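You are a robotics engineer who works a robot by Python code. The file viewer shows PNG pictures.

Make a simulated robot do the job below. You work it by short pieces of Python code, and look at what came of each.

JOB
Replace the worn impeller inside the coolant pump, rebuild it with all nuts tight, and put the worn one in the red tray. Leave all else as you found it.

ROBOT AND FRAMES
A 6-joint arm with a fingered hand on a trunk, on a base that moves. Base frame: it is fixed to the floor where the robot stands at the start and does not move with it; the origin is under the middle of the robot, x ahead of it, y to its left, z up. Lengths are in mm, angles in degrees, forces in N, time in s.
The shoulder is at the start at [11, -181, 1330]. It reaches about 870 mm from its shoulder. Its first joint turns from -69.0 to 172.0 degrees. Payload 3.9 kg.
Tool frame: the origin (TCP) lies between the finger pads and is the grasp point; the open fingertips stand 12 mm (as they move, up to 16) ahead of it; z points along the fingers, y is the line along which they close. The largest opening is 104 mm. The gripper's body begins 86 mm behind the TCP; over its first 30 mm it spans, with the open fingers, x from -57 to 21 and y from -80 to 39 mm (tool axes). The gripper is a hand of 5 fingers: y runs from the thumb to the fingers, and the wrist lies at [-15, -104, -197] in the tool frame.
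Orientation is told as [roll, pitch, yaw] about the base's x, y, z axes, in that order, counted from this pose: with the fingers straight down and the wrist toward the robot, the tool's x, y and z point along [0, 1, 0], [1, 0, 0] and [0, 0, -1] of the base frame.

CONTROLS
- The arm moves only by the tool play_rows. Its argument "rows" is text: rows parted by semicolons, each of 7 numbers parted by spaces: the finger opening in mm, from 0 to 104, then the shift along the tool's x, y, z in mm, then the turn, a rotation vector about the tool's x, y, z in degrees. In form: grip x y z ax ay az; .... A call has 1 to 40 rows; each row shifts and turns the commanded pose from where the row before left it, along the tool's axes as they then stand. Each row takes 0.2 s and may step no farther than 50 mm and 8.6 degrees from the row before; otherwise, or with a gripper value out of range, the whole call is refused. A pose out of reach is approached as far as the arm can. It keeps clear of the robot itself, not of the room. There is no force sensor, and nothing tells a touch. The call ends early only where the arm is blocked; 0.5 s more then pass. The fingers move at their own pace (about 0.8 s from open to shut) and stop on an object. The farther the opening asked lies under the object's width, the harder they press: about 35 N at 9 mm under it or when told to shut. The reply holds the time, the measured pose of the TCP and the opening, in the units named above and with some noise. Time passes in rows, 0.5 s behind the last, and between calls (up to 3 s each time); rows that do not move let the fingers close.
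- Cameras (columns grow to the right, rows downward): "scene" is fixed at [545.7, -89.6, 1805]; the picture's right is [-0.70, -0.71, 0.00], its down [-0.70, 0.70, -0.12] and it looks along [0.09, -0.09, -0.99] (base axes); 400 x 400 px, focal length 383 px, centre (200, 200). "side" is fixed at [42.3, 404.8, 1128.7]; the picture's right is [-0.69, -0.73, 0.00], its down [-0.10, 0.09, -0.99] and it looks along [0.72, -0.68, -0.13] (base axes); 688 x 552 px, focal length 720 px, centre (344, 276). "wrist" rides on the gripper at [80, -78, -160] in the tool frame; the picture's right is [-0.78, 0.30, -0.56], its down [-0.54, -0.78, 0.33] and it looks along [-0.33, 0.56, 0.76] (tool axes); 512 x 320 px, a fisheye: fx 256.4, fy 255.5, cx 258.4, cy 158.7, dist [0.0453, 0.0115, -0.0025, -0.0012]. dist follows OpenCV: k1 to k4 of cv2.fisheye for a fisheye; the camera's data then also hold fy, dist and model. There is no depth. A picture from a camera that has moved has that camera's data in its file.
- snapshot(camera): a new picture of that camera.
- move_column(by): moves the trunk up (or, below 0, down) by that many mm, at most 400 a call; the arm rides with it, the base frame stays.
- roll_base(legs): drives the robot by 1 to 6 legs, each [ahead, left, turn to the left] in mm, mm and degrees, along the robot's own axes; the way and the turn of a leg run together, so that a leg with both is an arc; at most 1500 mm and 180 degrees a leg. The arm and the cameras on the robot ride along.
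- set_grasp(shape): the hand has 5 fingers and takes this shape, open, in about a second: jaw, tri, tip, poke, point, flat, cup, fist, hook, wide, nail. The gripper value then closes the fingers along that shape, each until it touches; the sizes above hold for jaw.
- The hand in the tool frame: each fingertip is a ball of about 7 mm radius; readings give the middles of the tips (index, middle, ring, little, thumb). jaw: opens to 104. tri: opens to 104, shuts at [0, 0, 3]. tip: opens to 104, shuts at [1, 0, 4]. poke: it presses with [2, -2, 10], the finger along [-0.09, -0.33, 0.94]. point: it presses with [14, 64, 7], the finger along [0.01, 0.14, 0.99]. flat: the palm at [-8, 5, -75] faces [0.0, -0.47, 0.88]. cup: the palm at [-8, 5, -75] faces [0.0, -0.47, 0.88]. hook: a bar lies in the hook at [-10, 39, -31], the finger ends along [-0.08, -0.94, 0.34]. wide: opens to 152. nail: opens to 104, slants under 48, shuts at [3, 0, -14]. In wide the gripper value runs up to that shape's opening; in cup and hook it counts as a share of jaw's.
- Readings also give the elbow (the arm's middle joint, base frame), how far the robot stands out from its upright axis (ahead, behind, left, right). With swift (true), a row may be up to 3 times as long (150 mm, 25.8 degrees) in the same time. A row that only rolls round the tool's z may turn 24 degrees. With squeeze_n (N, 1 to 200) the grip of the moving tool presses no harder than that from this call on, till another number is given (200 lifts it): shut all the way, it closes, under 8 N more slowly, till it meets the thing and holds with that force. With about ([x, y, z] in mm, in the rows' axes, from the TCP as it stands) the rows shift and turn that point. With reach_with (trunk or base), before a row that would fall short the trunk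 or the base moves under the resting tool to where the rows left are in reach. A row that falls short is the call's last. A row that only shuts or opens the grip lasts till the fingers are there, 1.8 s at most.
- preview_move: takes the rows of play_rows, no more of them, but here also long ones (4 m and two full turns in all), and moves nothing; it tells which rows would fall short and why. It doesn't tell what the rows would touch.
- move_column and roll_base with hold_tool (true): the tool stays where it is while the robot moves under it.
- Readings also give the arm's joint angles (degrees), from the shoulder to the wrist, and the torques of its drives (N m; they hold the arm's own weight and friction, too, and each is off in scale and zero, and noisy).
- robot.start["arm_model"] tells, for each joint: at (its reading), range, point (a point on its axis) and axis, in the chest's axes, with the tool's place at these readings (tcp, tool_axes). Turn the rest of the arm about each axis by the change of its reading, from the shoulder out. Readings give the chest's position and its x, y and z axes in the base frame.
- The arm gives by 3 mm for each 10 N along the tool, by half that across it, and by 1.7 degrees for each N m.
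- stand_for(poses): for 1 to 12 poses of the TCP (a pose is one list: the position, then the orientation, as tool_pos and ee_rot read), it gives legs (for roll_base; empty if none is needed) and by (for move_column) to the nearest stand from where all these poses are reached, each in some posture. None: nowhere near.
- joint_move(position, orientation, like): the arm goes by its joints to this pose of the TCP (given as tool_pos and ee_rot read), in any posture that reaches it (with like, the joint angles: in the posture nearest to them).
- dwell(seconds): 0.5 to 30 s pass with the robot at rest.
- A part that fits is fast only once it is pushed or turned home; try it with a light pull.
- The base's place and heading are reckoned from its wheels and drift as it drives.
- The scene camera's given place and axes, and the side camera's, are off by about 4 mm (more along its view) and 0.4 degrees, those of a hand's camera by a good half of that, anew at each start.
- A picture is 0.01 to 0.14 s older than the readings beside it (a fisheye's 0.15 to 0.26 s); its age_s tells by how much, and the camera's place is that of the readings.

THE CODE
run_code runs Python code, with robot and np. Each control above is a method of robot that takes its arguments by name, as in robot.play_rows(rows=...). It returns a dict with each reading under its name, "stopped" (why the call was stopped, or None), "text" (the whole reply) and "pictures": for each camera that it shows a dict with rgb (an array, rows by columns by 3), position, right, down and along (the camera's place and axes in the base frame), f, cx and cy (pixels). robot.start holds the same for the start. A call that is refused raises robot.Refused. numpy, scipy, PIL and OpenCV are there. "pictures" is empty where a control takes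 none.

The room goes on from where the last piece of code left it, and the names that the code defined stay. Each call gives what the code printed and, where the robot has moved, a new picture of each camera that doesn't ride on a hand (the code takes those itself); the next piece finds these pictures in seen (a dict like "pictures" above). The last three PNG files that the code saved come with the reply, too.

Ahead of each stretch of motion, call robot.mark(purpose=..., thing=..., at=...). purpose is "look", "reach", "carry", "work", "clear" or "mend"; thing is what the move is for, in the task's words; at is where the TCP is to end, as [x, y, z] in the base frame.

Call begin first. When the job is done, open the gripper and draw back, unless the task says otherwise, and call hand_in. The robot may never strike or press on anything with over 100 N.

Request:
begin()

```text
The code runs in /workdir/runs/start0.
time: 0.0
tool_pos: [437.3, -410.6, 1065.4]
ee_rot: [0.1, 0.0, 0.0]
width: 103.3
shape: jaw
fingertips: [[5.7, 58.3, 3.0], [-11.3, 59.2, 3.8], [-27.8, 58.7, 0.6], [-43.2, 57.3, -19.6], [0.1, -59.0, 2.3]]
joint angles: [-11.6, 81.8, 0.0, 122.2, 53.6, -54.2, 40.5]
joint torques: [7.58, 13.42, 0.25, 1.51, -1.19, 0.5, 0.06]
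elbow: [31.4, -511.3, 1278.5]
trunk travel left (down, up): [-432.0, 25.0]
robot x, y, heading: [1.0, -1.3, -0.1]
stands out: [514.0, 284.0, 284.0, 586.0]
chest position: [-29.6, -5.1, 1328.3]
chest axes: [[1.0, 0.0, -0.0024], [0.0, 1.0, 0.0039], [0.0024, -0.0039, 1.0]]
at 0 s; pictures: scene, side
```

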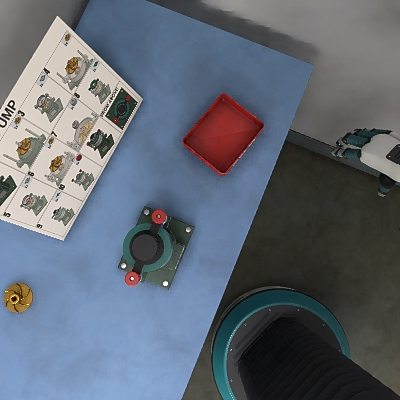

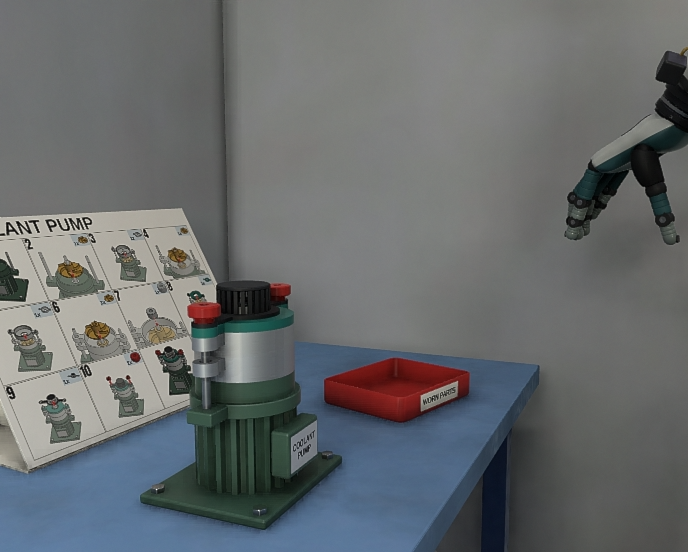

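```python
from PIL import Image
import cv2, json
print(robot.start.keys())
for k,v in robot.start.items():
    if k not in('pictures','text'): print(k,v)
P=robot.start['pictures']
for k,v in P.items():
    print(k,{a:(b if a!='rgb' else b.shape) for a,b in v.items()})
def crop(img,box,s,name):
    im=Image.fromarray(img).crop(box); im=im.resize((int(im.width*s),int(im.height*s)),Image.LANCZOS); im.save(name); return im
crop(P['side']['rgb'],(0,200,240,480),4.5,'a.png')
crop(P['scene']['rgb'],(0,0,160,250),5,'b.png')
r=robot.snapshot(camera='wrist')
Image.fromarray(r['pictures']['wrist']['rgb']).resize((1024,640),Image.LANCZOS).save('c.png')
print(r['text'])
print({a:(b if a!='rgb' else b.shape) for a,b in r['pictures']['wrist'].items()})
```

```text
dict_keys(['stopped', 'text', 'time', 'tool_pos', 'ee_rot', 'width', 'shape', 'fingertips', 'joint angles', 'joint torques', 'elbow', 'trunk travel left (down, up)', 'robot x, y, heading', 'stands out', 'chest position', 'chest axes', 'pictures', 'arm_model'])
stopped None
time 0.0
tool_pos [437.3, -410.6, 1065.4]
ee_rot [0.1, 0.0, 0.0]
width 103.3
shape jaw
fingertips [[5.7, 58.3, 3.0], [-11.3, 59.2, 3.8], [-27.8, 58.7, 0.6], [-43.2, 57.3, -19.6], [0.1, -59.0, 2.3]]
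joint angles [-11.6, 81.8, 0.0, 122.2, 53.6, -54.2, 40.5]
joint torques [7.58, 13.42, 0.25, 1.51, -1.19, 0.5, 0.06]
elbow [31.4, -511.3, 1278.5]
trunk travel left (down, up) [-432.0, 25.0]
robot x, y, heading [1.0, -1.3, -0.1]
stands out [514.0, 284.0, 284.0, 586.0]
chest position [-29.6, -5.1, 1328.3]
chest axes [[1.0, 0.0, -0.0024], [0.0, 1.0, 0.0039], [0.0024, -0.0039, 1.0]]
arm_model {'at': [-11.62, 81.84, 0.0, 122.18, 53.62, -54.16, 40.53], 'range': [[-66.0, 170.0], [-23.0, 147.0], [0.0, 0.0], [2.0, 144.0], [-164.0, 164.0], [-115.0, 115.0], [-172.0, 172.0]], 'point': [[39.9, -106.3, 1.5], [39.9, -176.0, 1.8], [37.0, -274.4, -11.7], [59.6, -503.8, -49.0], [156.4, -477.8, -65.1], [362.4, -416.0, -60.9], [395.6, -416.2, -104.8]], 'axis': [[0.0, -1.0, 0.0039], [-0.9795, 0.0008, 0.2013], [0.0, 0.0, 0.0], [0.1993, -0.1382, 0.9702], [0.8443, 0.5268, -0.0984], [0.5187, -0.7571, 0.3971], [0.6035, -0.0047, -0.7974]], 'slides': [False, False, False, False, False, False, False], 'tcp': [467.2, -402.2, -258.0], 'tool_axes': [[-0.0007, 1.0, -0.0064], [1.0, 0.0007, 0.0021], [0.0021, -0.0064, -1.0]]}
scene {'position': array([ 545.7,  -89.6, 1805. ]), 'right': array([-0.704 , -0.7102,  0.    ]), 'down': array([-0.7047,  0.6986, -0.1239]), 'along': array([ 0.088 , -0.0872, -0.9923]), 'f': 382.7, 'cx': 200.0, 'cy': 200.0, 'age_s': 0.099, 'rgb': (400, 400, 3)}
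wrist {'position': array([ 359.1, -329.3, 1226.1]), 'right': array([ 0.2975, -0.7761,  0.5559]), 'down': array([-0.7763, -0.5355, -0.3323]), 'along': array([ 0.5557, -0.3327, -0.7619]), 'f': 256.4, 'cx': 258.4, 'cy': 158.7, 'fy': 255.5, 'dist': array([ 0.0453,  0.0115, -0.0025, -0.0012]), 'model': 'fisheye', 'age_s': 0.172, 'rgb': (320, 512, 3)}
side {'position': array([  42.3,  404.8, 1128.7]), 'right': array([-0.6852, -0.7284,  0.    ]), 'down': array([-0.095 ,  0.0894, -0.9915]), 'along': array([ 0.7222, -0.6793, -0.1304]), 'f': 720.5, 'cx': 344.0, 'cy': 276.0, 'age_s': 0.064, 'rgb': (552, 688, 3)}
taken
{'position': array([ 359.1, -329.3, 1226.1]), 'right': array([ 0.2975, -0.7761,  0.5559]), 'down': array([-0.7763, -0.5355, -0.3323]), 'along': array([ 0.5557, -0.3327, -0.7619]), 'f': 256.4, 'cx': 258.4, 'cy': 158.7, 'fy': 255.5, 'dist': array([ 0.0453,  0.0115, -0.0025, -0.0012]), 'model': 'fisheye', 'age_s': 0.172, 'rgb': (320, 512, 3)}
at 0 s; pictures: a.png, b.png, c.png
```

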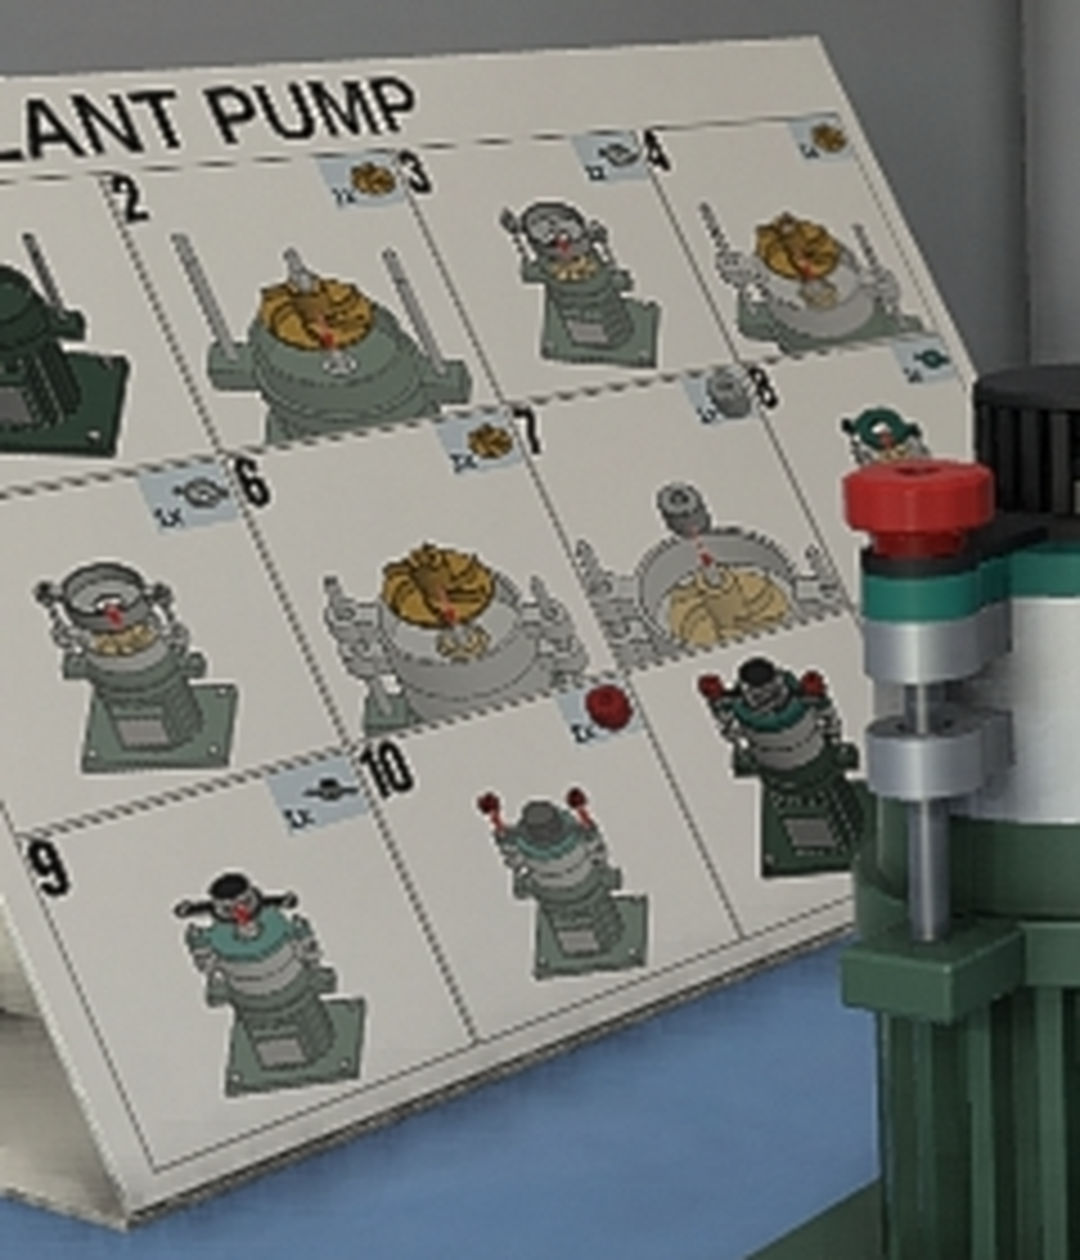

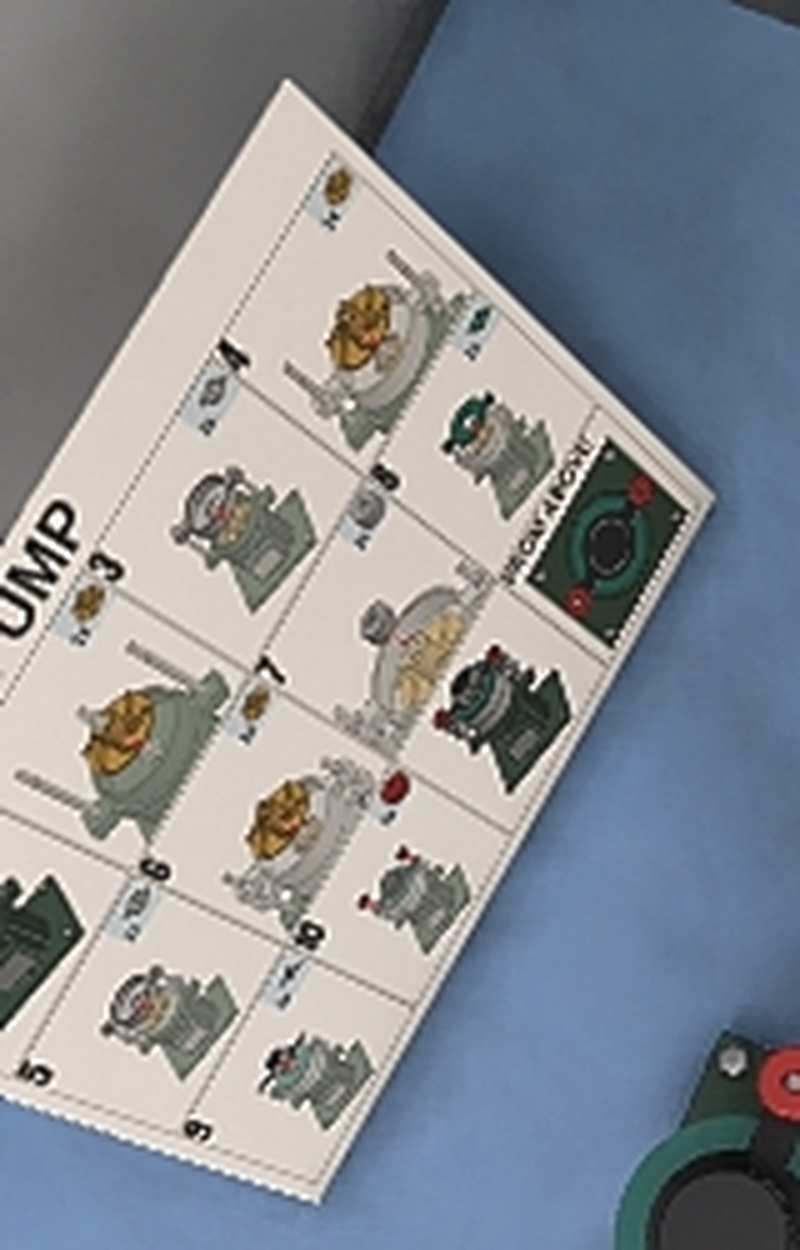

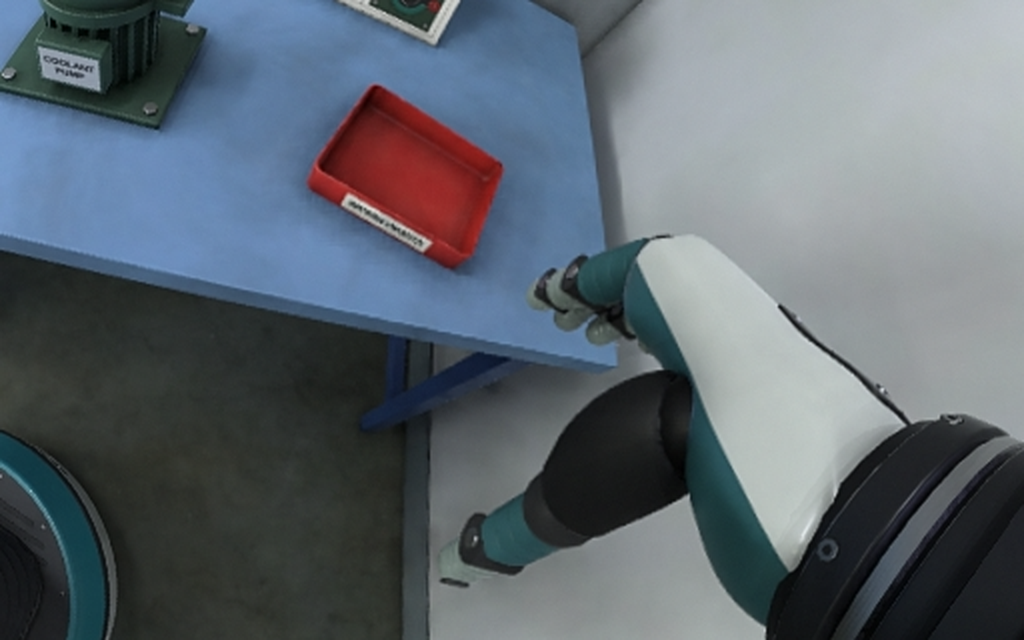

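```python
def avg(cam,n=8):
    ims=[];
    for i in range(n):
        p=robot.snapshot(camera=cam)['pictures'][cam]; ims.append(p['rgb'].astype(np.float32))
    p=dict(p); p['rgb']=np.clip(np.mean(ims,0)+.5,0,255).astype(np.uint8); return p
import time
t=time.time()
S0=avg('side',10); C0=avg('scene',10); print(time.time()-t)
crop(S0['rgb'],(130,265,350,535),4.5,'a.png')
crop(C0['rgb'],(105,195,205,300),10,'b.png')
crop(C0['rgb'],(0,270,50,325),14,'c.png')
print(robot.snapshot(camera='side').keys())
```

```text
10.244375705718994
dict_keys(['stopped', 'text', 'taken', 'pictures'])
at 0 s; pictures: a.png, b.png, c.png
```

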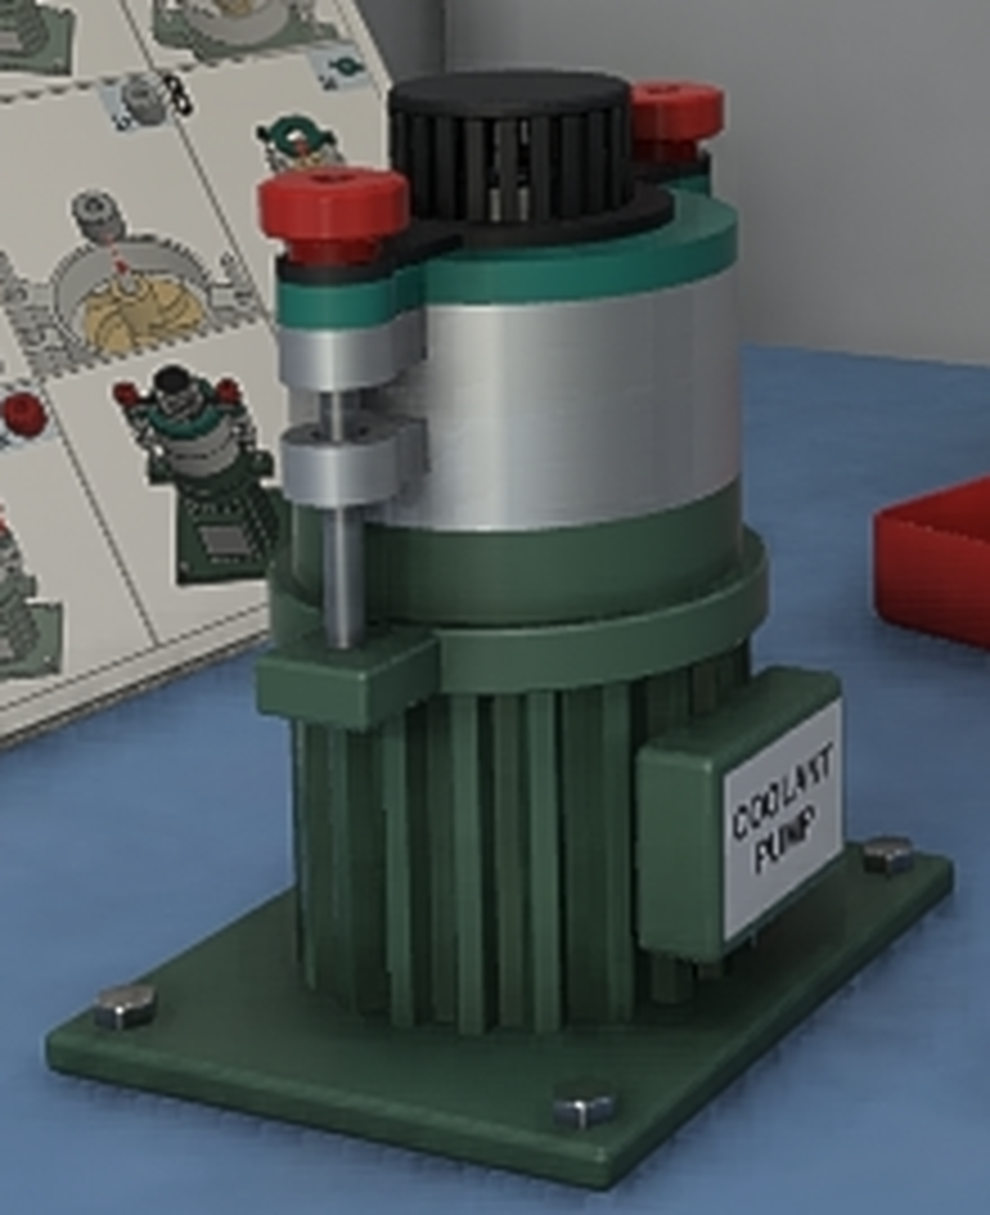

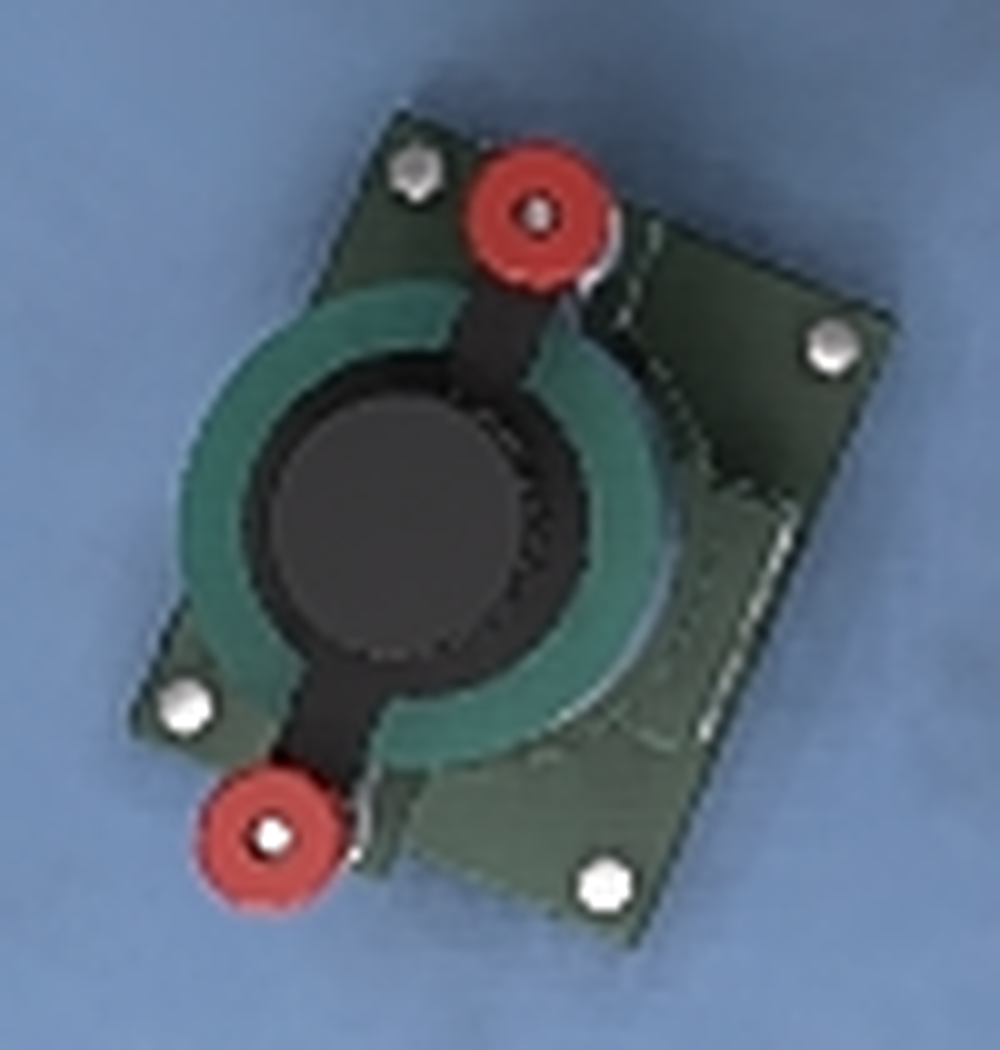

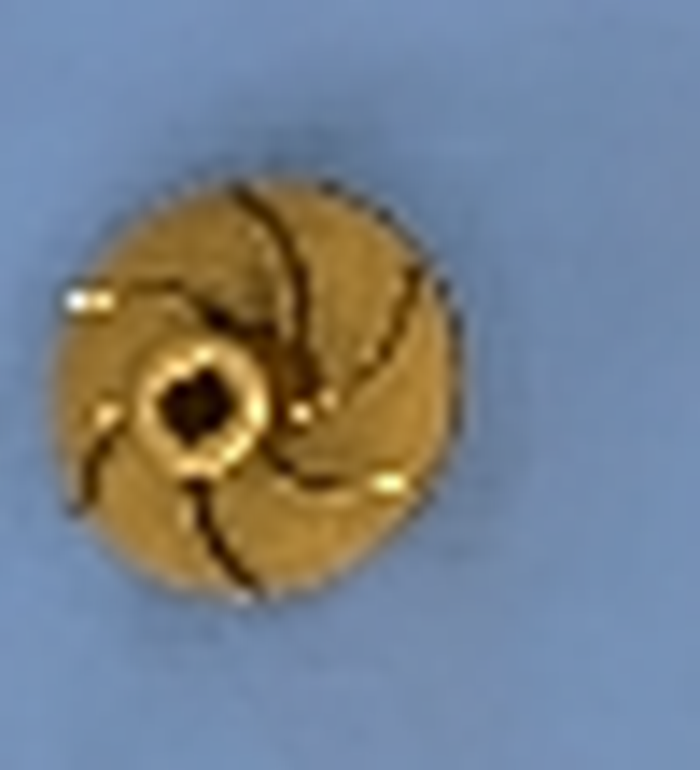

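```python
from scipy.spatial.transform import Rotation as Rot
from scipy.optimize import least_squares
np.set_printoptions(precision=2,suppress=True,linewidth=150)
def ray(p,uv):
    u,v=uv
    if p.get('model')=='fisheye':
        x=(u-p['cx'])/p['f']; y=(v-p['cy'])/p['fy']; td=np.hypot(x,y); k=p['dist']; th=td
        for i in range(20): th=td/(1+k[0]*th**2+k[1]*th**4+k[2]*th**6+k[3]*th**8)
        s=np.sin(th)/max(td,1e-9); d=p['right']*x*s+p['down']*y*s+p['along']*np.cos(th)
    else:
        d=p['along']+p['right']*(u-p['cx'])/p['f']+p['down']*(v-p['cy'])/p['f']
    return np.array(p['position'],float),d/np.linalg.norm(d)
def proj(p,X):
    X=np.asarray(X,float); d=X-p['position']; x=d@p['right']; y=d@p['down']; z=d@p['along']
    if p.get('model')=='fisheye':
        r=np.hypot(x,y); th=np.arctan2(r,z); k=p['dist']; td=th*(1+k[0]*th**2+k[1]*th**4+k[2]*th**6+k[3]*th**8)
        return np.stack([p['cx']+p['f']*td*x/r,p['cy']+p['fy']*td*y/r],-1)
    return np.stack([p['cx']+p['f']*x/z,p['cy']+p['f']*y/z],-1)
def tri(*obs):
    A=np.zeros((3,3));b=np.zeros(3);rs=[ray(p,uv) for p,uv in obs]
    for o,d in rs:
        M=np.eye(3)-np.outer(d,d);A+=M;b+=M@o
    X=np.linalg.solve(A,b); return X,[round(float(np.linalg.norm(np.cross(X-o,d))),2) for o,d in rs]
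def onz(p,uv,z):
    o,d=ray(p,uv); return o+d*(z-o[2])/d[2]
s_=lambda u,v:(130+u/4.5,265+v/4.5); c_=lambda u,v:(105+u/10,195+v/10)
pts={'nutA':(s_(334,178),c_(272,837)),'nutB':(s_(675,90),c_(539,215)),'str':(s_(510,92),c_(398,525)),
'b1':(s_(125,997),c_(186,706)),'b2':(s_(585,1095),c_(604,885)),'b3':(s_(888,848),c_(832,348)),
'c1':(s_(46,1036),c_(128,735)),'c2':(s_(608,1158),c_(634,948)),'c3':(s_(954,860),c_(900,322)),
'tablecorner':((540,366),(314,65))}
for k,(a,b) in pts.items(): print(k,*tri((S0,a),(C0,b)))
crop(S0['rgb'],(310,340,560,440),4.5,'a.png')
crop(C0['rgb'],(170,50,330,190),6,'b.png')
crop(S0['rgb'],(0,215,220,385),6,'c.png')
```

```text
nutA [ 599.22   53.06 1017.16] [1.84, 1.84]
nutB [ 651.32  -73.92 1017.34] [0.68, 0.68]
str [ 625.76   -9.24 1025.8 ] [1.88, 1.88]
b1 [649.81  78.76 835.02] [1.78, 1.78]
b2 [544.61  34.74 834.93] [1.47, 1.47]
b3 [600.35 -98.43 835.3 ] [2.34, 2.34]
c1 [655.29  94.85 829.4 ] [1.56, 1.56]
c2 [528.41  41.02 829.52] [1.7, 1.7]
c3 [ 593.67 -114.94  829.75] [3.02, 3.02]
tablecorner [ 679.79 -654.52  818.83] [2.8, 2.8]
at 0 s; pictures: a.png, b.png, c.png
```

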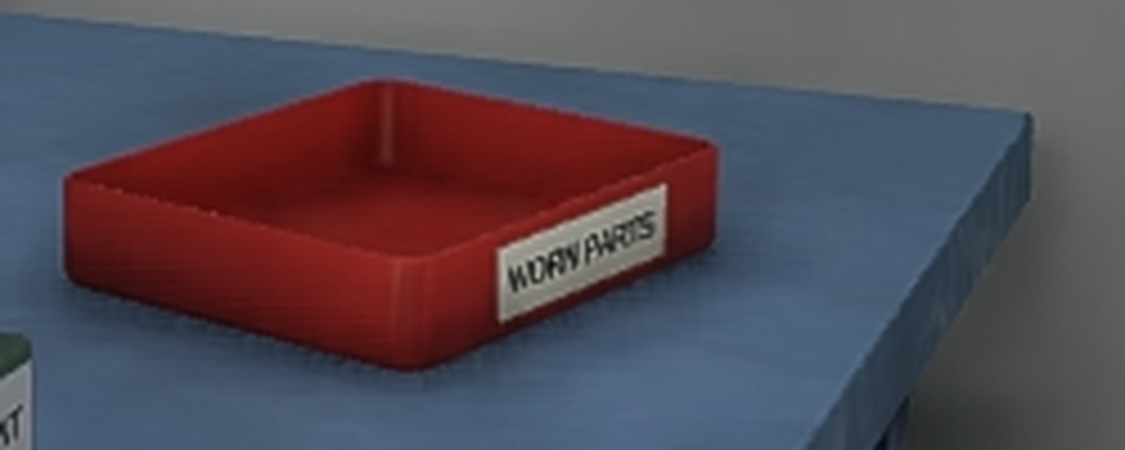

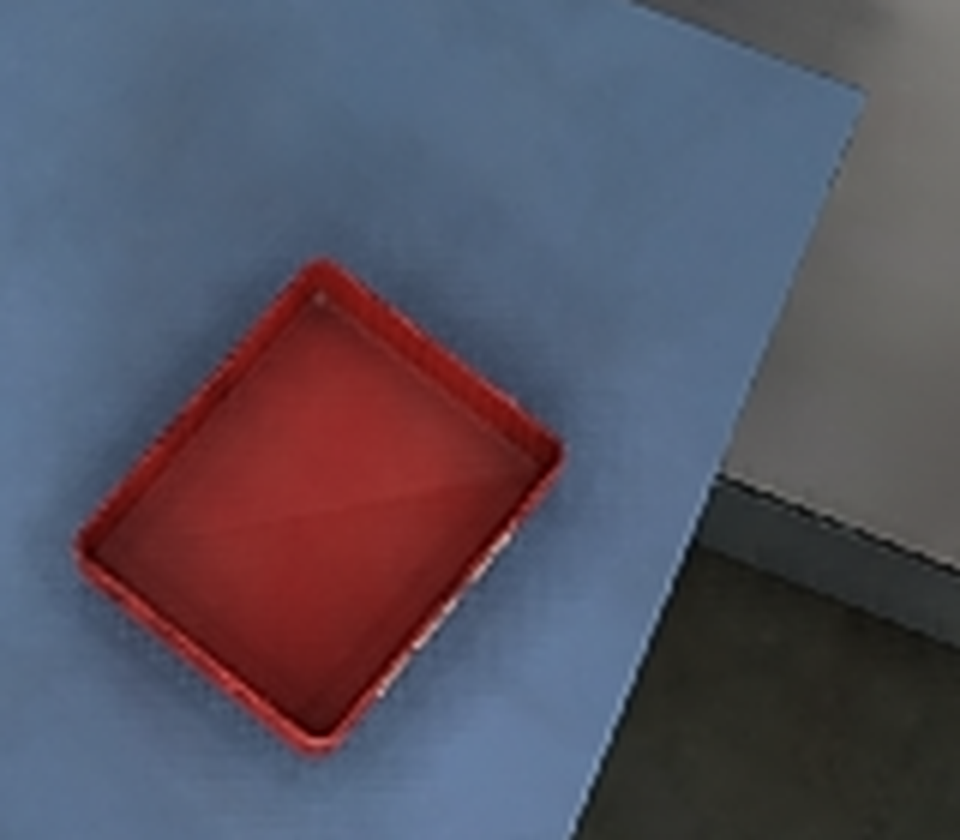

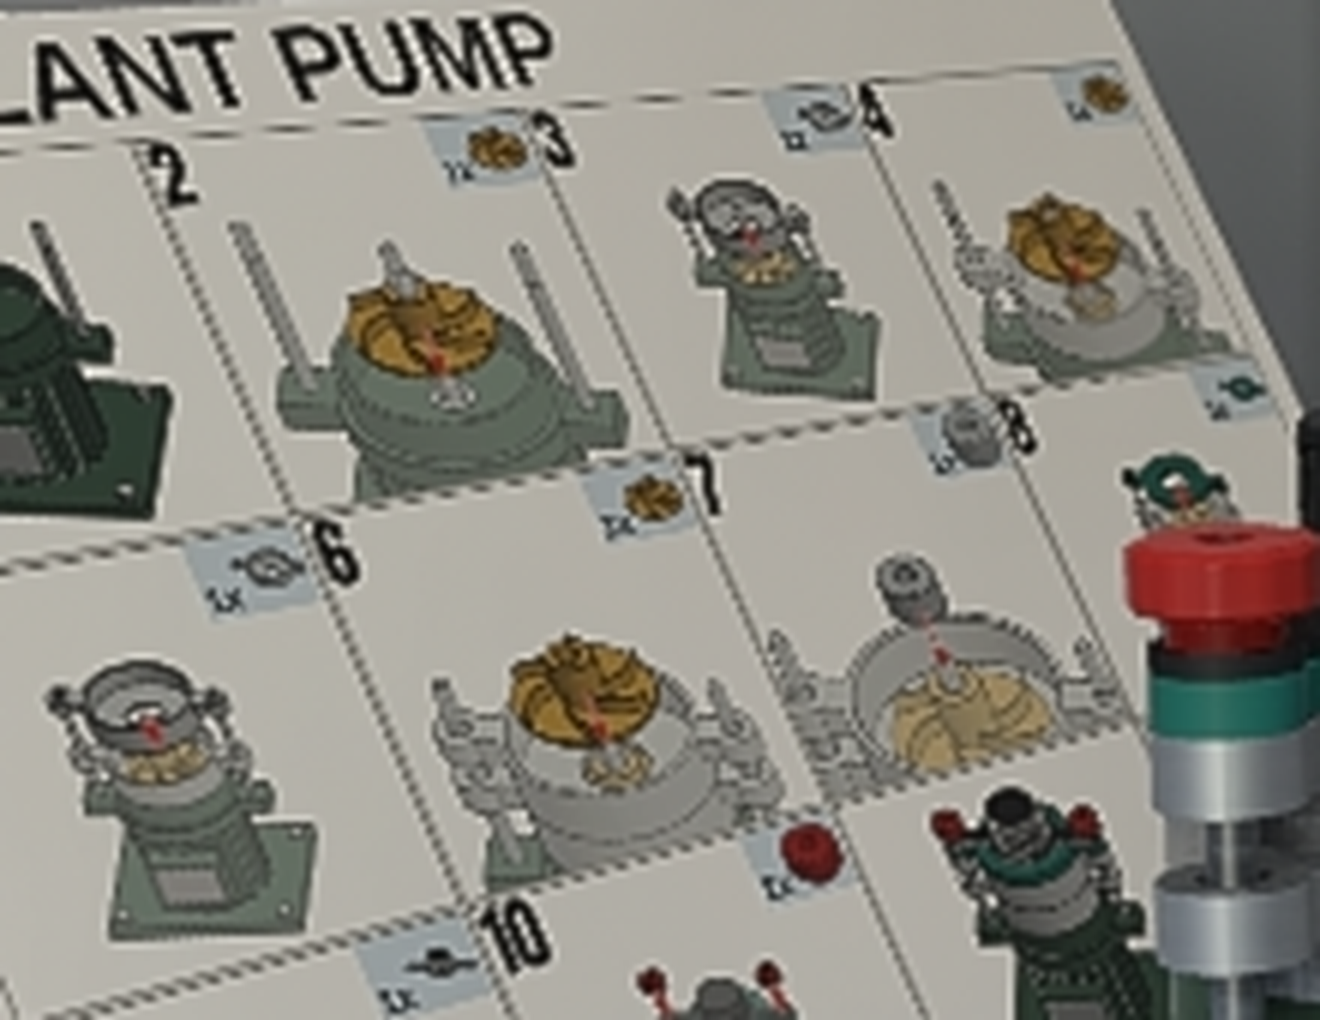

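```python
from PIL import ImageDraw
def topview(p,z,xr,yr,res,name=None,grid=50):
    xs=np.arange(xr[1],xr[0],-res); ys=np.arange(yr[1],yr[0],-res)
    X,Y=np.meshgrid(xs,ys,indexing='ij'); G=np.stack([X,Y,np.full_like(X,z,dtype=float)],-1)
    uv=proj(p,G)-0.5
    im=cv2.remap(p['rgb'],uv[...,0].astype(np.float32),uv[...,1].astype(np.float32),cv2.INTER_CUBIC)
    im=Image.fromarray(im); d=ImageDraw.Draw(im)
    if grid:
      for x in range(int(np.ceil(xr[0]/grid))*grid,int(xr[1])+1,grid):
        v=(xr[1]-x)/res; d.line([(0,v),(12,v)],fill='yellow'); d.text((14,v-5),str(x),fill='yellow')
        for y in range(int(np.ceil(yr[0]/grid))*grid,int(yr[1])+1,grid):
            u=(yr[1]-y)/res; d.ellipse([u-1,v-1,u+1,v+1],fill='yellow')
      for y in range(int(np.ceil(yr[0]/grid))*grid,int(yr[1])+1,grid):
        u=(yr[1]-y)/res; d.text((u-10,2),str(y),fill='yellow')
    if name: im.save(name)
    return im
topview(C0,820,(250,1150),(-750,550),1.0,'a.png')
AM=robot.start['arm_model']
R0=np.array([[0,1,0],[1,0,0],[0,0,-1.]]).T
def Rof(rpy): return Rot.from_euler('xyz',rpy,degrees=True).as_matrix()@R0
def rpyof(R): return Rot.from_matrix(R@R0.T).as_euler('xyz',degrees=True)
JI=[0,1,3,4,5,6]
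chest=np.array(robot.start['chest position']); chax=np.array(robot.start['chest axes']).T
def fk(q,ch=None):
    ch=chest if ch is None else ch
    p=np.array(AM['tcp'],float); R=np.array(AM['tool_axes']).T; extra=[]
    for i in JI[::-1]:
        a=np.array(AM['axis'][i]); a=a/np.linalg.norm(a); o=np.array(AM['point'][i])
        M=Rot.from_rotvec(a*np.radians(q[i]-AM['at'][i])).as_matrix()
        p=o+M@(p-o); R=M@R; extra=[o+M@(e-o) for e in extra]+[o]
    return ch+chax@p,chax@R,[ch+chax@e for e in extra[::-1]]
lo=np.array([AM['range'][i][0] for i in JI]); hi=np.array([AM['range'][i][1] for i in JI])
def ik(p,R,q0,ch=None):
    def full(x):
        q=np.zeros(7); q[JI]=x; return q
    def f(x):
        a,B,_=fk(full(x),ch); return np.r_[a-p,200*Rot.from_matrix(B@R.T).as_rotvec()]
    s=least_squares(f,np.clip(np.array(q0)[JI],lo+.01,hi-.01),bounds=(lo,hi),max_nfev=60)
    return full(s.x),np.linalg.norm(s.fun)
q0=np.array(robot.start['joint angles'])
print(fk(q0)[0],rpyof(fk(q0)[1]))
for nm,p in [('A',(599,53,1012)),('B',(651,-74,1012)),('C',(625,-10,1000)),('tab',(560,-180,830))]:
    print(nm)
    for sg in (1,-1):
        q=q0
        for yaw in range(0,sg*200,sg*20):
            q,e=ik(np.array(p),Rof([0,0,yaw]),q)
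            print('  ',yaw,q.round(0),round(e,1),fk(q)[2][2].round(0))
            if e>10: break
```

```text
[ 436.94 -406.19 1067.6 ] [-0.16  0.01  0.06]
A
   0 [ 47. -23.   0.  61. -10. -78.  10.] 68.2 [ 252.  -52. 1142.]
   0 [ 47. -23.   0.  61. -10. -78.  10.] 68.2 [ 252.  -52. 1142.]
B
   0 [ 44. -18.   0.  66. -19. -74.   8.] 0.0 [ 250.  -76. 1124.]
   20 [ 46. -14.   0.  67.  -2. -77. -13.] 0.0 [ 260.  -99. 1126.]
   40 [ 50. -10.   0.  63.  14. -81. -32.] 0.0 [ 278. -124. 1140.]
   60 [ 57.  -7.   0.  51.  26. -86. -52.] 0.0 [ 302. -144. 1174.]
   80 [ 74.  -5.   0.  17.  35. -82. -78.] 2.8 [ 336. -154. 1269.]
   100 [ 75.  -5.   0.  17.  35. -89. -94.] 26.6 [ 336. -152. 1271.]
   0 [ 44. -18.   0.  66. -19. -74.   8.] 0.0 [ 250.  -76. 1124.]
   -20 [ 45. -21.   0.  59. -34. -74.  31.] 0.0 [ 250.  -60. 1134.]
   -40 [ 50. -23.   0.  48. -45. -78.  56.] 0.0 [ 262.  -52. 1154.]
   -60 [ 59. -23.   0.  30. -48. -85.  81.] 0.0 [ 286.  -52. 1196.]
   -80 [ 73. -23.   0.   3. -43. -85. 108.] 10.9 [ 311.  -54. 1270.]
C
   0 [ 43. -23.   0.  65. -20. -74.   9.] 21.5 [ 238.  -52. 1125.]
   0 [ 43. -23.   0.  65. -20. -74.   9.] 21.5 [ 238.  -52. 1125.]
tab
   0 [ 20.  -6.   0.  75.  -7. -58.   2.] 0.0 [ 150. -145. 1030.]
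   20 [ 22.  -1.   0.  75.  12. -62. -22.] 0.0 [ 160. -172. 1033.]
   40 [ 26.   3.   0.  71.  27. -69. -44.] 0.0 [ 183. -197. 1046.]
   60 [ 34.   5.   0.  60.  37. -77. -65.] 0.0 [ 217. -211. 1071.]
   80 [ 45.   5.   0.  41.  41. -83. -88.] 0.0 [ 264. -213. 1117.]
   100 [  57.    4.    0.   18.   38.  -84. -111.] 12.8 [ 304. -205. 1176.]
   0 [ 20.  -6.   0.  75.  -7. -58.   2.] 0.0 [ 150. -145. 1030.]
   -20 [ 20. -10.   0.  70. -26. -57.  28.] 0.0 [ 151. -122. 1034.]
   -40 [ 23. -13.   0.  63. -41. -62.  54.] 0.0 [ 165. -107. 1044.]
   -60 [ 29. -14.   0.  52. -49. -71.  78.] 0.0 [ 191. -100. 1062.]
   -80 [ 38. -14.   0.  37. -49. -80. 100.] 0.0 [ 229.  -98. 1093.]
   -100 [ 56. -14.   0.   3. -42. -80. 128.] 1.3 [ 294. -102. 1175.]
   -120 [ 58. -13.   0.   4. -34. -86. 141.] 21.5 [ 298. -107. 1181.]
at 0 s; pictures: a.png
```

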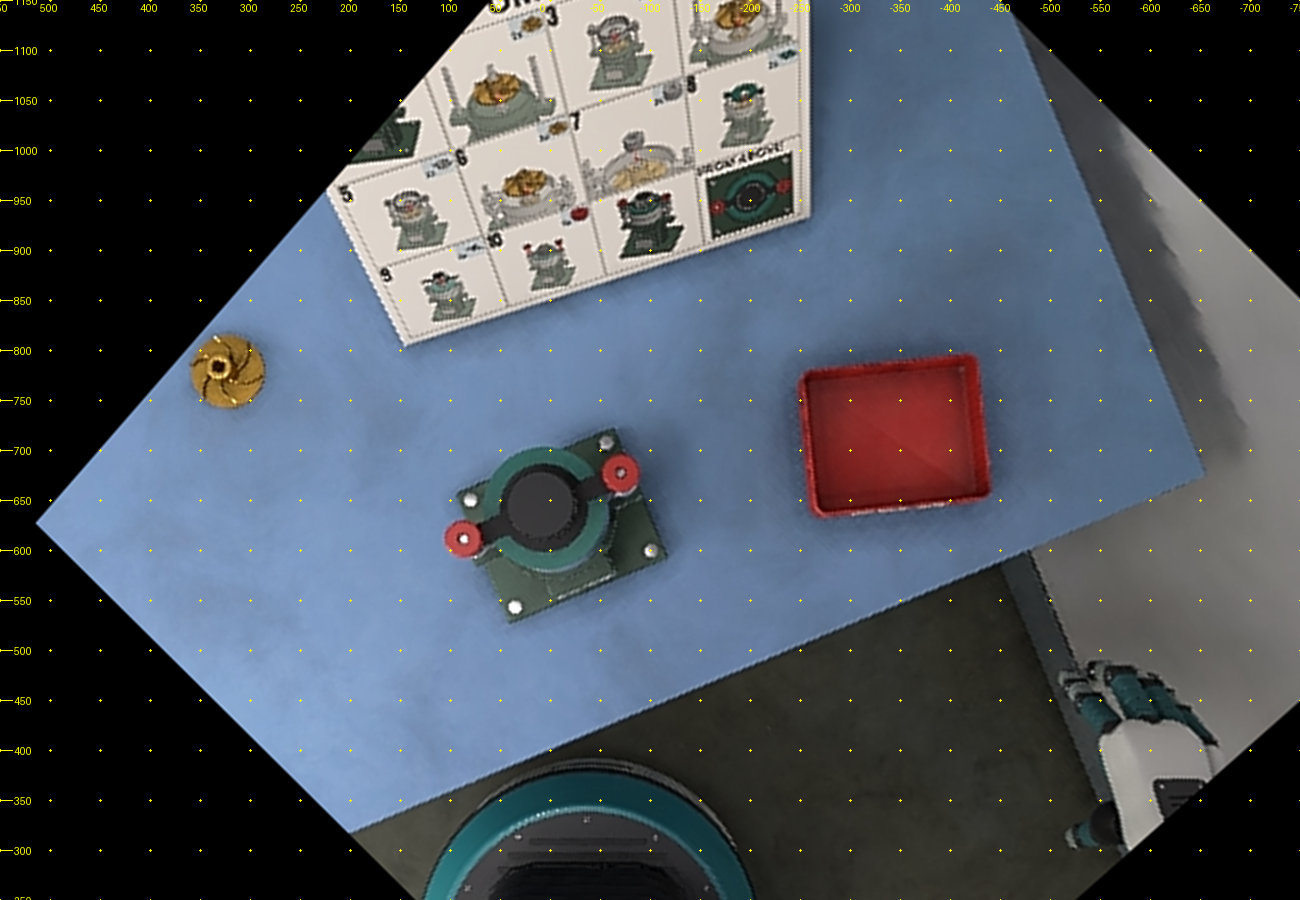

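```python
rng=np.random.default_rng(0)
def allik(p,R,ch=None,n=25):
    out=[]
    for i in range(n):
        q=np.zeros(7); q[JI]=rng.uniform(lo,hi); q,e=ik(np.array(p,float),R,q,ch)
        if e<0.5 and not any(np.abs(q-o).max()<1 for o in out): out.append(q)
    return out
for nm,p in [('A',(599,53,1012)),('B',(651,-74,1012)),('C',(625,-10,1000))]:
    for yaw in (-60,0,30,60,90):
        print(nm,yaw,[ (q.round(0).tolist(),fk(q)[2][2].round(0).tolist()) for q in allik(p,Rof([0,0,yaw]),n=14)])
print(robot.stand_for(poses=[[599,53,1012,0,0,0],[599,53,1012,0,0,90],[651,-74,1012,0,0,0],[651,-74,1012,0,0,90],[778,320,845,0,0,45],[715,-330,860,0,0,0]]))
```

```text
A -60 []
A 0 []
A 30 []
A 60 [([47.0, -23.0, 0.0, 64.0, 11.0, -87.0, -45.0], [255.0, -54.0, 1144.0]), ([48.0, -9.0, 0.0, 56.0, -157.0, 82.0, 127.0], [273.0, -128.0, 1133.0])]
A 90 [([62.0, -18.0, 0.0, 40.0, 27.0, -92.0, -71.0], [302.0, -81.0, 1206.0]), ([65.0, -7.0, 0.0, 23.0, -146.0, 84.0, 94.0], [319.0, -138.0, 1214.0])]
B -60 [([59.0, -23.0, 0.0, 30.0, -48.0, -85.0, 81.0], [286.0, -52.0, 1196.0]), ([56.0, -15.0, 0.0, 52.0, 137.0, 93.0, -117.0], [291.0, -97.0, 1174.0])]
B 0 [([44.0, -18.0, 0.0, 66.0, -19.0, -74.0, 8.0], [250.0, -76.0, 1124.0])]
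B 30 [([48.0, 2.0, 0.0, 60.0, -160.0, 75.0, 149.0], [275.0, -192.0, 1128.0]), ([47.0, -12.0, 0.0, 66.0, 6.0, -79.0, -23.0], [268.0, -112.0, 1131.0])]
B 60 [([59.0, 4.0, 0.0, 36.0, -144.0, 78.0, 114.0], [307.0, -205.0, 1182.0]), ([57.0, -7.0, 0.0, 51.0, 26.0, -86.0, -52.0], [302.0, -144.0, 1174.0])]
B 90 []
C -60 []
C 0 []
C 30 [([43.0, -21.0, 0.0, 69.0, -3.0, -78.0, -21.0], [241.0, -64.0, 1121.0])]
C 60 [([51.0, -14.0, 0.0, 59.0, 19.0, -86.0, -48.0], [277.0, -100.0, 1148.0]), ([52.0, -2.0, 0.0, 47.0, -150.0, 79.0, 121.0], [288.0, -169.0, 1148.0])]
C 90 []
{'stopped': None, 'text': 'legs: None\nby: None', 'legs': None, 'by': None, 'pictures': {}}
at 0 s; pictures: scene, side
```

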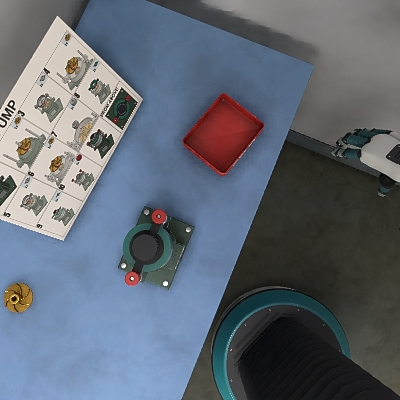

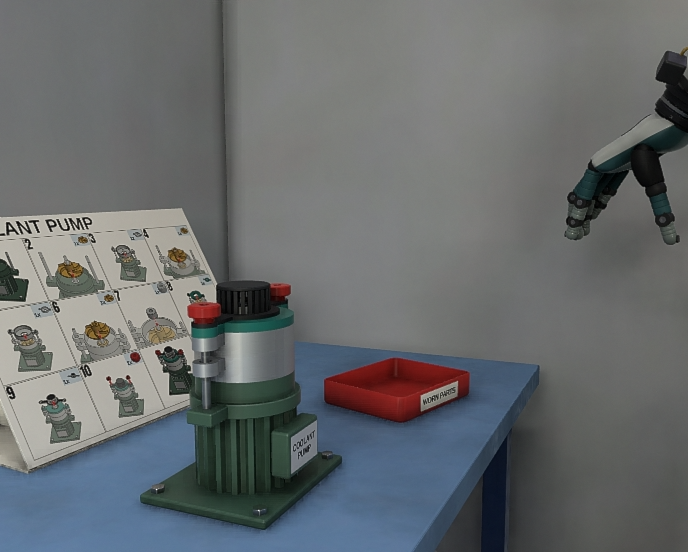

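```python
AX=np.array([np.array(AM['axis'][i])/np.linalg.norm(AM['axis'][i]) for i in JI]); PT=np.array([AM['point'][i] for i in JI],float); AT=np.array([AM['at'][i] for i in JI])
TC=np.array(AM['tcp'],float); TR=Rot.from_matrix(np.array(AM['tool_axes']).T).as_matrix()
def skew(a): return np.array([[0,-a[2],a[1]],[a[2],0,-a[0]],[-a[1],a[0],0]])
KK=[skew(a) for a in AX]
def bfk(Q):
    N=len(Q); R=np.tile(np.eye(3),(N,1,1)); t=np.zeros((N,3)); ax=[];pt=[]
    for j in range(6):
        ax.append(R@AX[j]); pt.append(R@PT[j]+t)
        th=np.radians(Q[:,j]-AT[j])[:,None,None]; M=np.eye(3)+np.sin(th)*KK[j]+(1-np.cos(th))*(KK[j]@KK[j])
        t=t+np.einsum('nij,nj->ni',R,PT[j]-M@PT[j]); R=R@M
    return R@TC+t,R@TR,np.stack(ax,1),np.stack(pt,1)
def bik(Pc,Rc,Q,it=12,m=3):
    Q=Q.copy()
    for k in range(it):
        p,R,ax,pt=bfk(Q); e=np.c_[Pc-p,200*Rot.from_matrix(Rc@R.transpose(0,2,1)).as_rotvec()]
        J=np.concatenate([np.cross(ax,p[:,None]-pt),200*ax],2).transpose(0,2,1)
        dq=np.linalg.solve(J.transpose(0,2,1)@J+25*np.eye(6),(J.transpose(0,2,1)@e[...,None]))[...,0]
        dq=np.degrees(dq); dq*=np.minimum(1,20/np.maximum(np.abs(dq).max(1,keepdims=True),1e-9)); Q=np.clip(Q+dq,lo+m,hi-m)
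    p,R,ax,pt=bfk(Q); e=np.c_[Pc-p,200*Rot.from_matrix(Rc@R.transpose(0,2,1)).as_rotvec()]
    J=np.concatenate([np.cross(ax,p[:,None]-pt),200*ax],2).transpose(0,2,1)
    return Q,np.linalg.norm(e,axis=1),np.linalg.det(J),np.linalg.svd(J,compute_uv=False)[:,-1]
# reach map in chest frame: for (x,y,z) the yaw range on the start branch
qs=q0[JI][None]
print(bik(TC[None],TR[None],qs))
def yawmap(Pc,yaws=np.arange(-170,171,10)):
    N=len(Pc); ok=np.zeros((N,len(yaws)),bool); QQ=np.zeros((N,len(yaws),6))
    for k,y in enumerate(yaws):
        Rc=np.tile(Rof([0,0,y]),(N,1,1))
        for seed in ([10,30,80,0,-65,-y],[ -10,80,100,50,-55,40-y],[45,0,60,0,-75,-y],[20,60,50,30,-80,-y-40]):
            idx=np.where(~ok[:,k])[0]
            if not len(idx): break
            Q,e,dt,sv=bik(Pc[idx],Rc[idx],np.clip(np.tile(np.array(seed,float),(len(idx),1)),lo+4,hi-4),it=18)
            g=(e<0.5)&(np.sign(dt)==SG)&(Q[:,4]<0)&(sv>15); ok[idx[g],k]=True; QQ[idx[g],k]=Q[g]
    return yaws,ok,QQ
SG=np.sign(bik(TC[None],TR[None],qs)[2][0])
xs=np.arange(200,801,50); ys=np.arange(-850,51,50)
for dz in (-320,-490):
    G=np.array([[x,y,dz] for x in xs for y in ys],float)
    yaws,ok,QQ=yawmap(G)
    print('dz',dz); print('     '+' '.join('%9d'%y for y in ys[::-1]))
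    for i,x in list(enumerate(xs))[::-1]:
        row=[]
        for j in range(len(ys))[::-1]:
            o=ok[i*len(ys)+j]; row.append('%4d:%4d'%(yaws[o].min(),yaws[o].max()) if o.any() else '    .    ')
        print('%4d '%x+' '.join(row))
```

```text
(array([[-11.61,  81.82, 122.18,  53.62, -54.18,  40.52]]), array([0.]), array([1.81e+12]), array([1.3]))
dz -320
            50         0       -50      -100      -150      -200      -250      -300      -350      -400      -450      -500      -550      -600      -650      -700      -750      -800      -850
 800     .         .         .         .         .         .         .         .         .         .         .         .         .         .         .         .         .         .         .    
 750     .         .         .         .         .         .         .         .         .         .         .         .         .         .         .         .         .         .         .    
 700     .         .         .         .         .         .         .         .         .         .         .         .         .         .         .         .         .         .         .    
 650     .         .         .         .         .         .         .         .         .         .         .         .         .         .         .         .         .         .         .    
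 600     .         .         .         .         .         .         .         .         .         .         .         .         .         .         .         .         .         .         .    
 550     .         .         .         .         .         .         .         .         .         .         .         .         .         .         .         .         .         .         .    
 500     .         .         .         .         .         .         .         .         .         .         .         .         .         .         .         .         .         .         .    
 450     .         .         .         .         .       10:  20  -20:  20  -40:  30  -50:  30  -50:  30  -50: -20  -40: -40  -40: -40     .      -30: -20     .         .         .         .    
 400     .         .         .         .       30:  30    0:  30  -20:  50  -50:  50  -70: -20  -90: -50 -100: -60 -100: -70  -90: -80  -90: -80  -90: -80  -80: -70  -80: -50     .         .    
 350     .         .         .         .       30:  40   40:  70     .         .         .      -90: -60 -100: 150 -120:-100 -170:-100 -160:-110 -150:-110 -130:-100 -110: -90  -90: -60     .    
 300     .         .         .         .         .         .         .         .      150: 150  120: 170 -110: 170  160: 170 -140: 110 -160:-140 -170:-140 -150:-130 -130:-120 -110:-100     .    
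 250     .         .         .         .         .         .         .         .      160: 170  170: 170     .         .         .      120: 130 -170:-170 -170:-160 -150:-140 -130:-130     .    
 200     .         .         .         .         .         .         .         .         .         .         .         .         .         .         .         .     -170:-170 -150:-150     .    
dz -490
            50         0       -50      -100      -150      -200      -250      -300      -350      -400      -450      -500      -550      -600      -650      -700      -750      -800      -850
 800     .         .         .         .         .         .         .         .         .         .         .         .         .         .         .         .         .         .         .    
 750     .         .         .         .         .         .         .         .         .         .         .         .         .         .         .         .         .         .         .    
 700     .         .         .         .         .         .         .         .         .         .         .         .         .         .         .         .         .         .         .    
 650     .         .         .         .         .         .         .         .         .         .         .         .         .         .         .         .         .         .         .    
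 600     .         .         .         .         .         .         .         .         .         .         .         .         .         .         .         .         .         .         .    
 550     .         .         .         .         .         .         .         .         .         .         .         .         .         .         .         .         .         .         .    
 500     .         .         .         .         .         .         .         .         .         .         .         .         .         .         .         .         .         .         .    
 450     .         .         .         .         .         .         .         .         .         .         .         .         .         .         .         .         .         .         .    
 400     .         .         .         .         .         .         .         .         .         .         .         .         .         .         .         .         .         .         .    
 350     .         .         .         .         .         .         .         .         .         .         .         .         .         .         .         .         .         .         .    
 300     .         .         .         .         .         .         .         .         .         .         .         .         .         .         .         .         .         .         .    
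 250     .         .         .         .         .         .         .         .         .         .         .         .         .         .         .         .         .         .         .    
 200     .         .         .         .         .         .         .         .         .         .         .         .         .         .         .         .         .         .         .
at 0 s; pictures: none, as the robot has not moved
```

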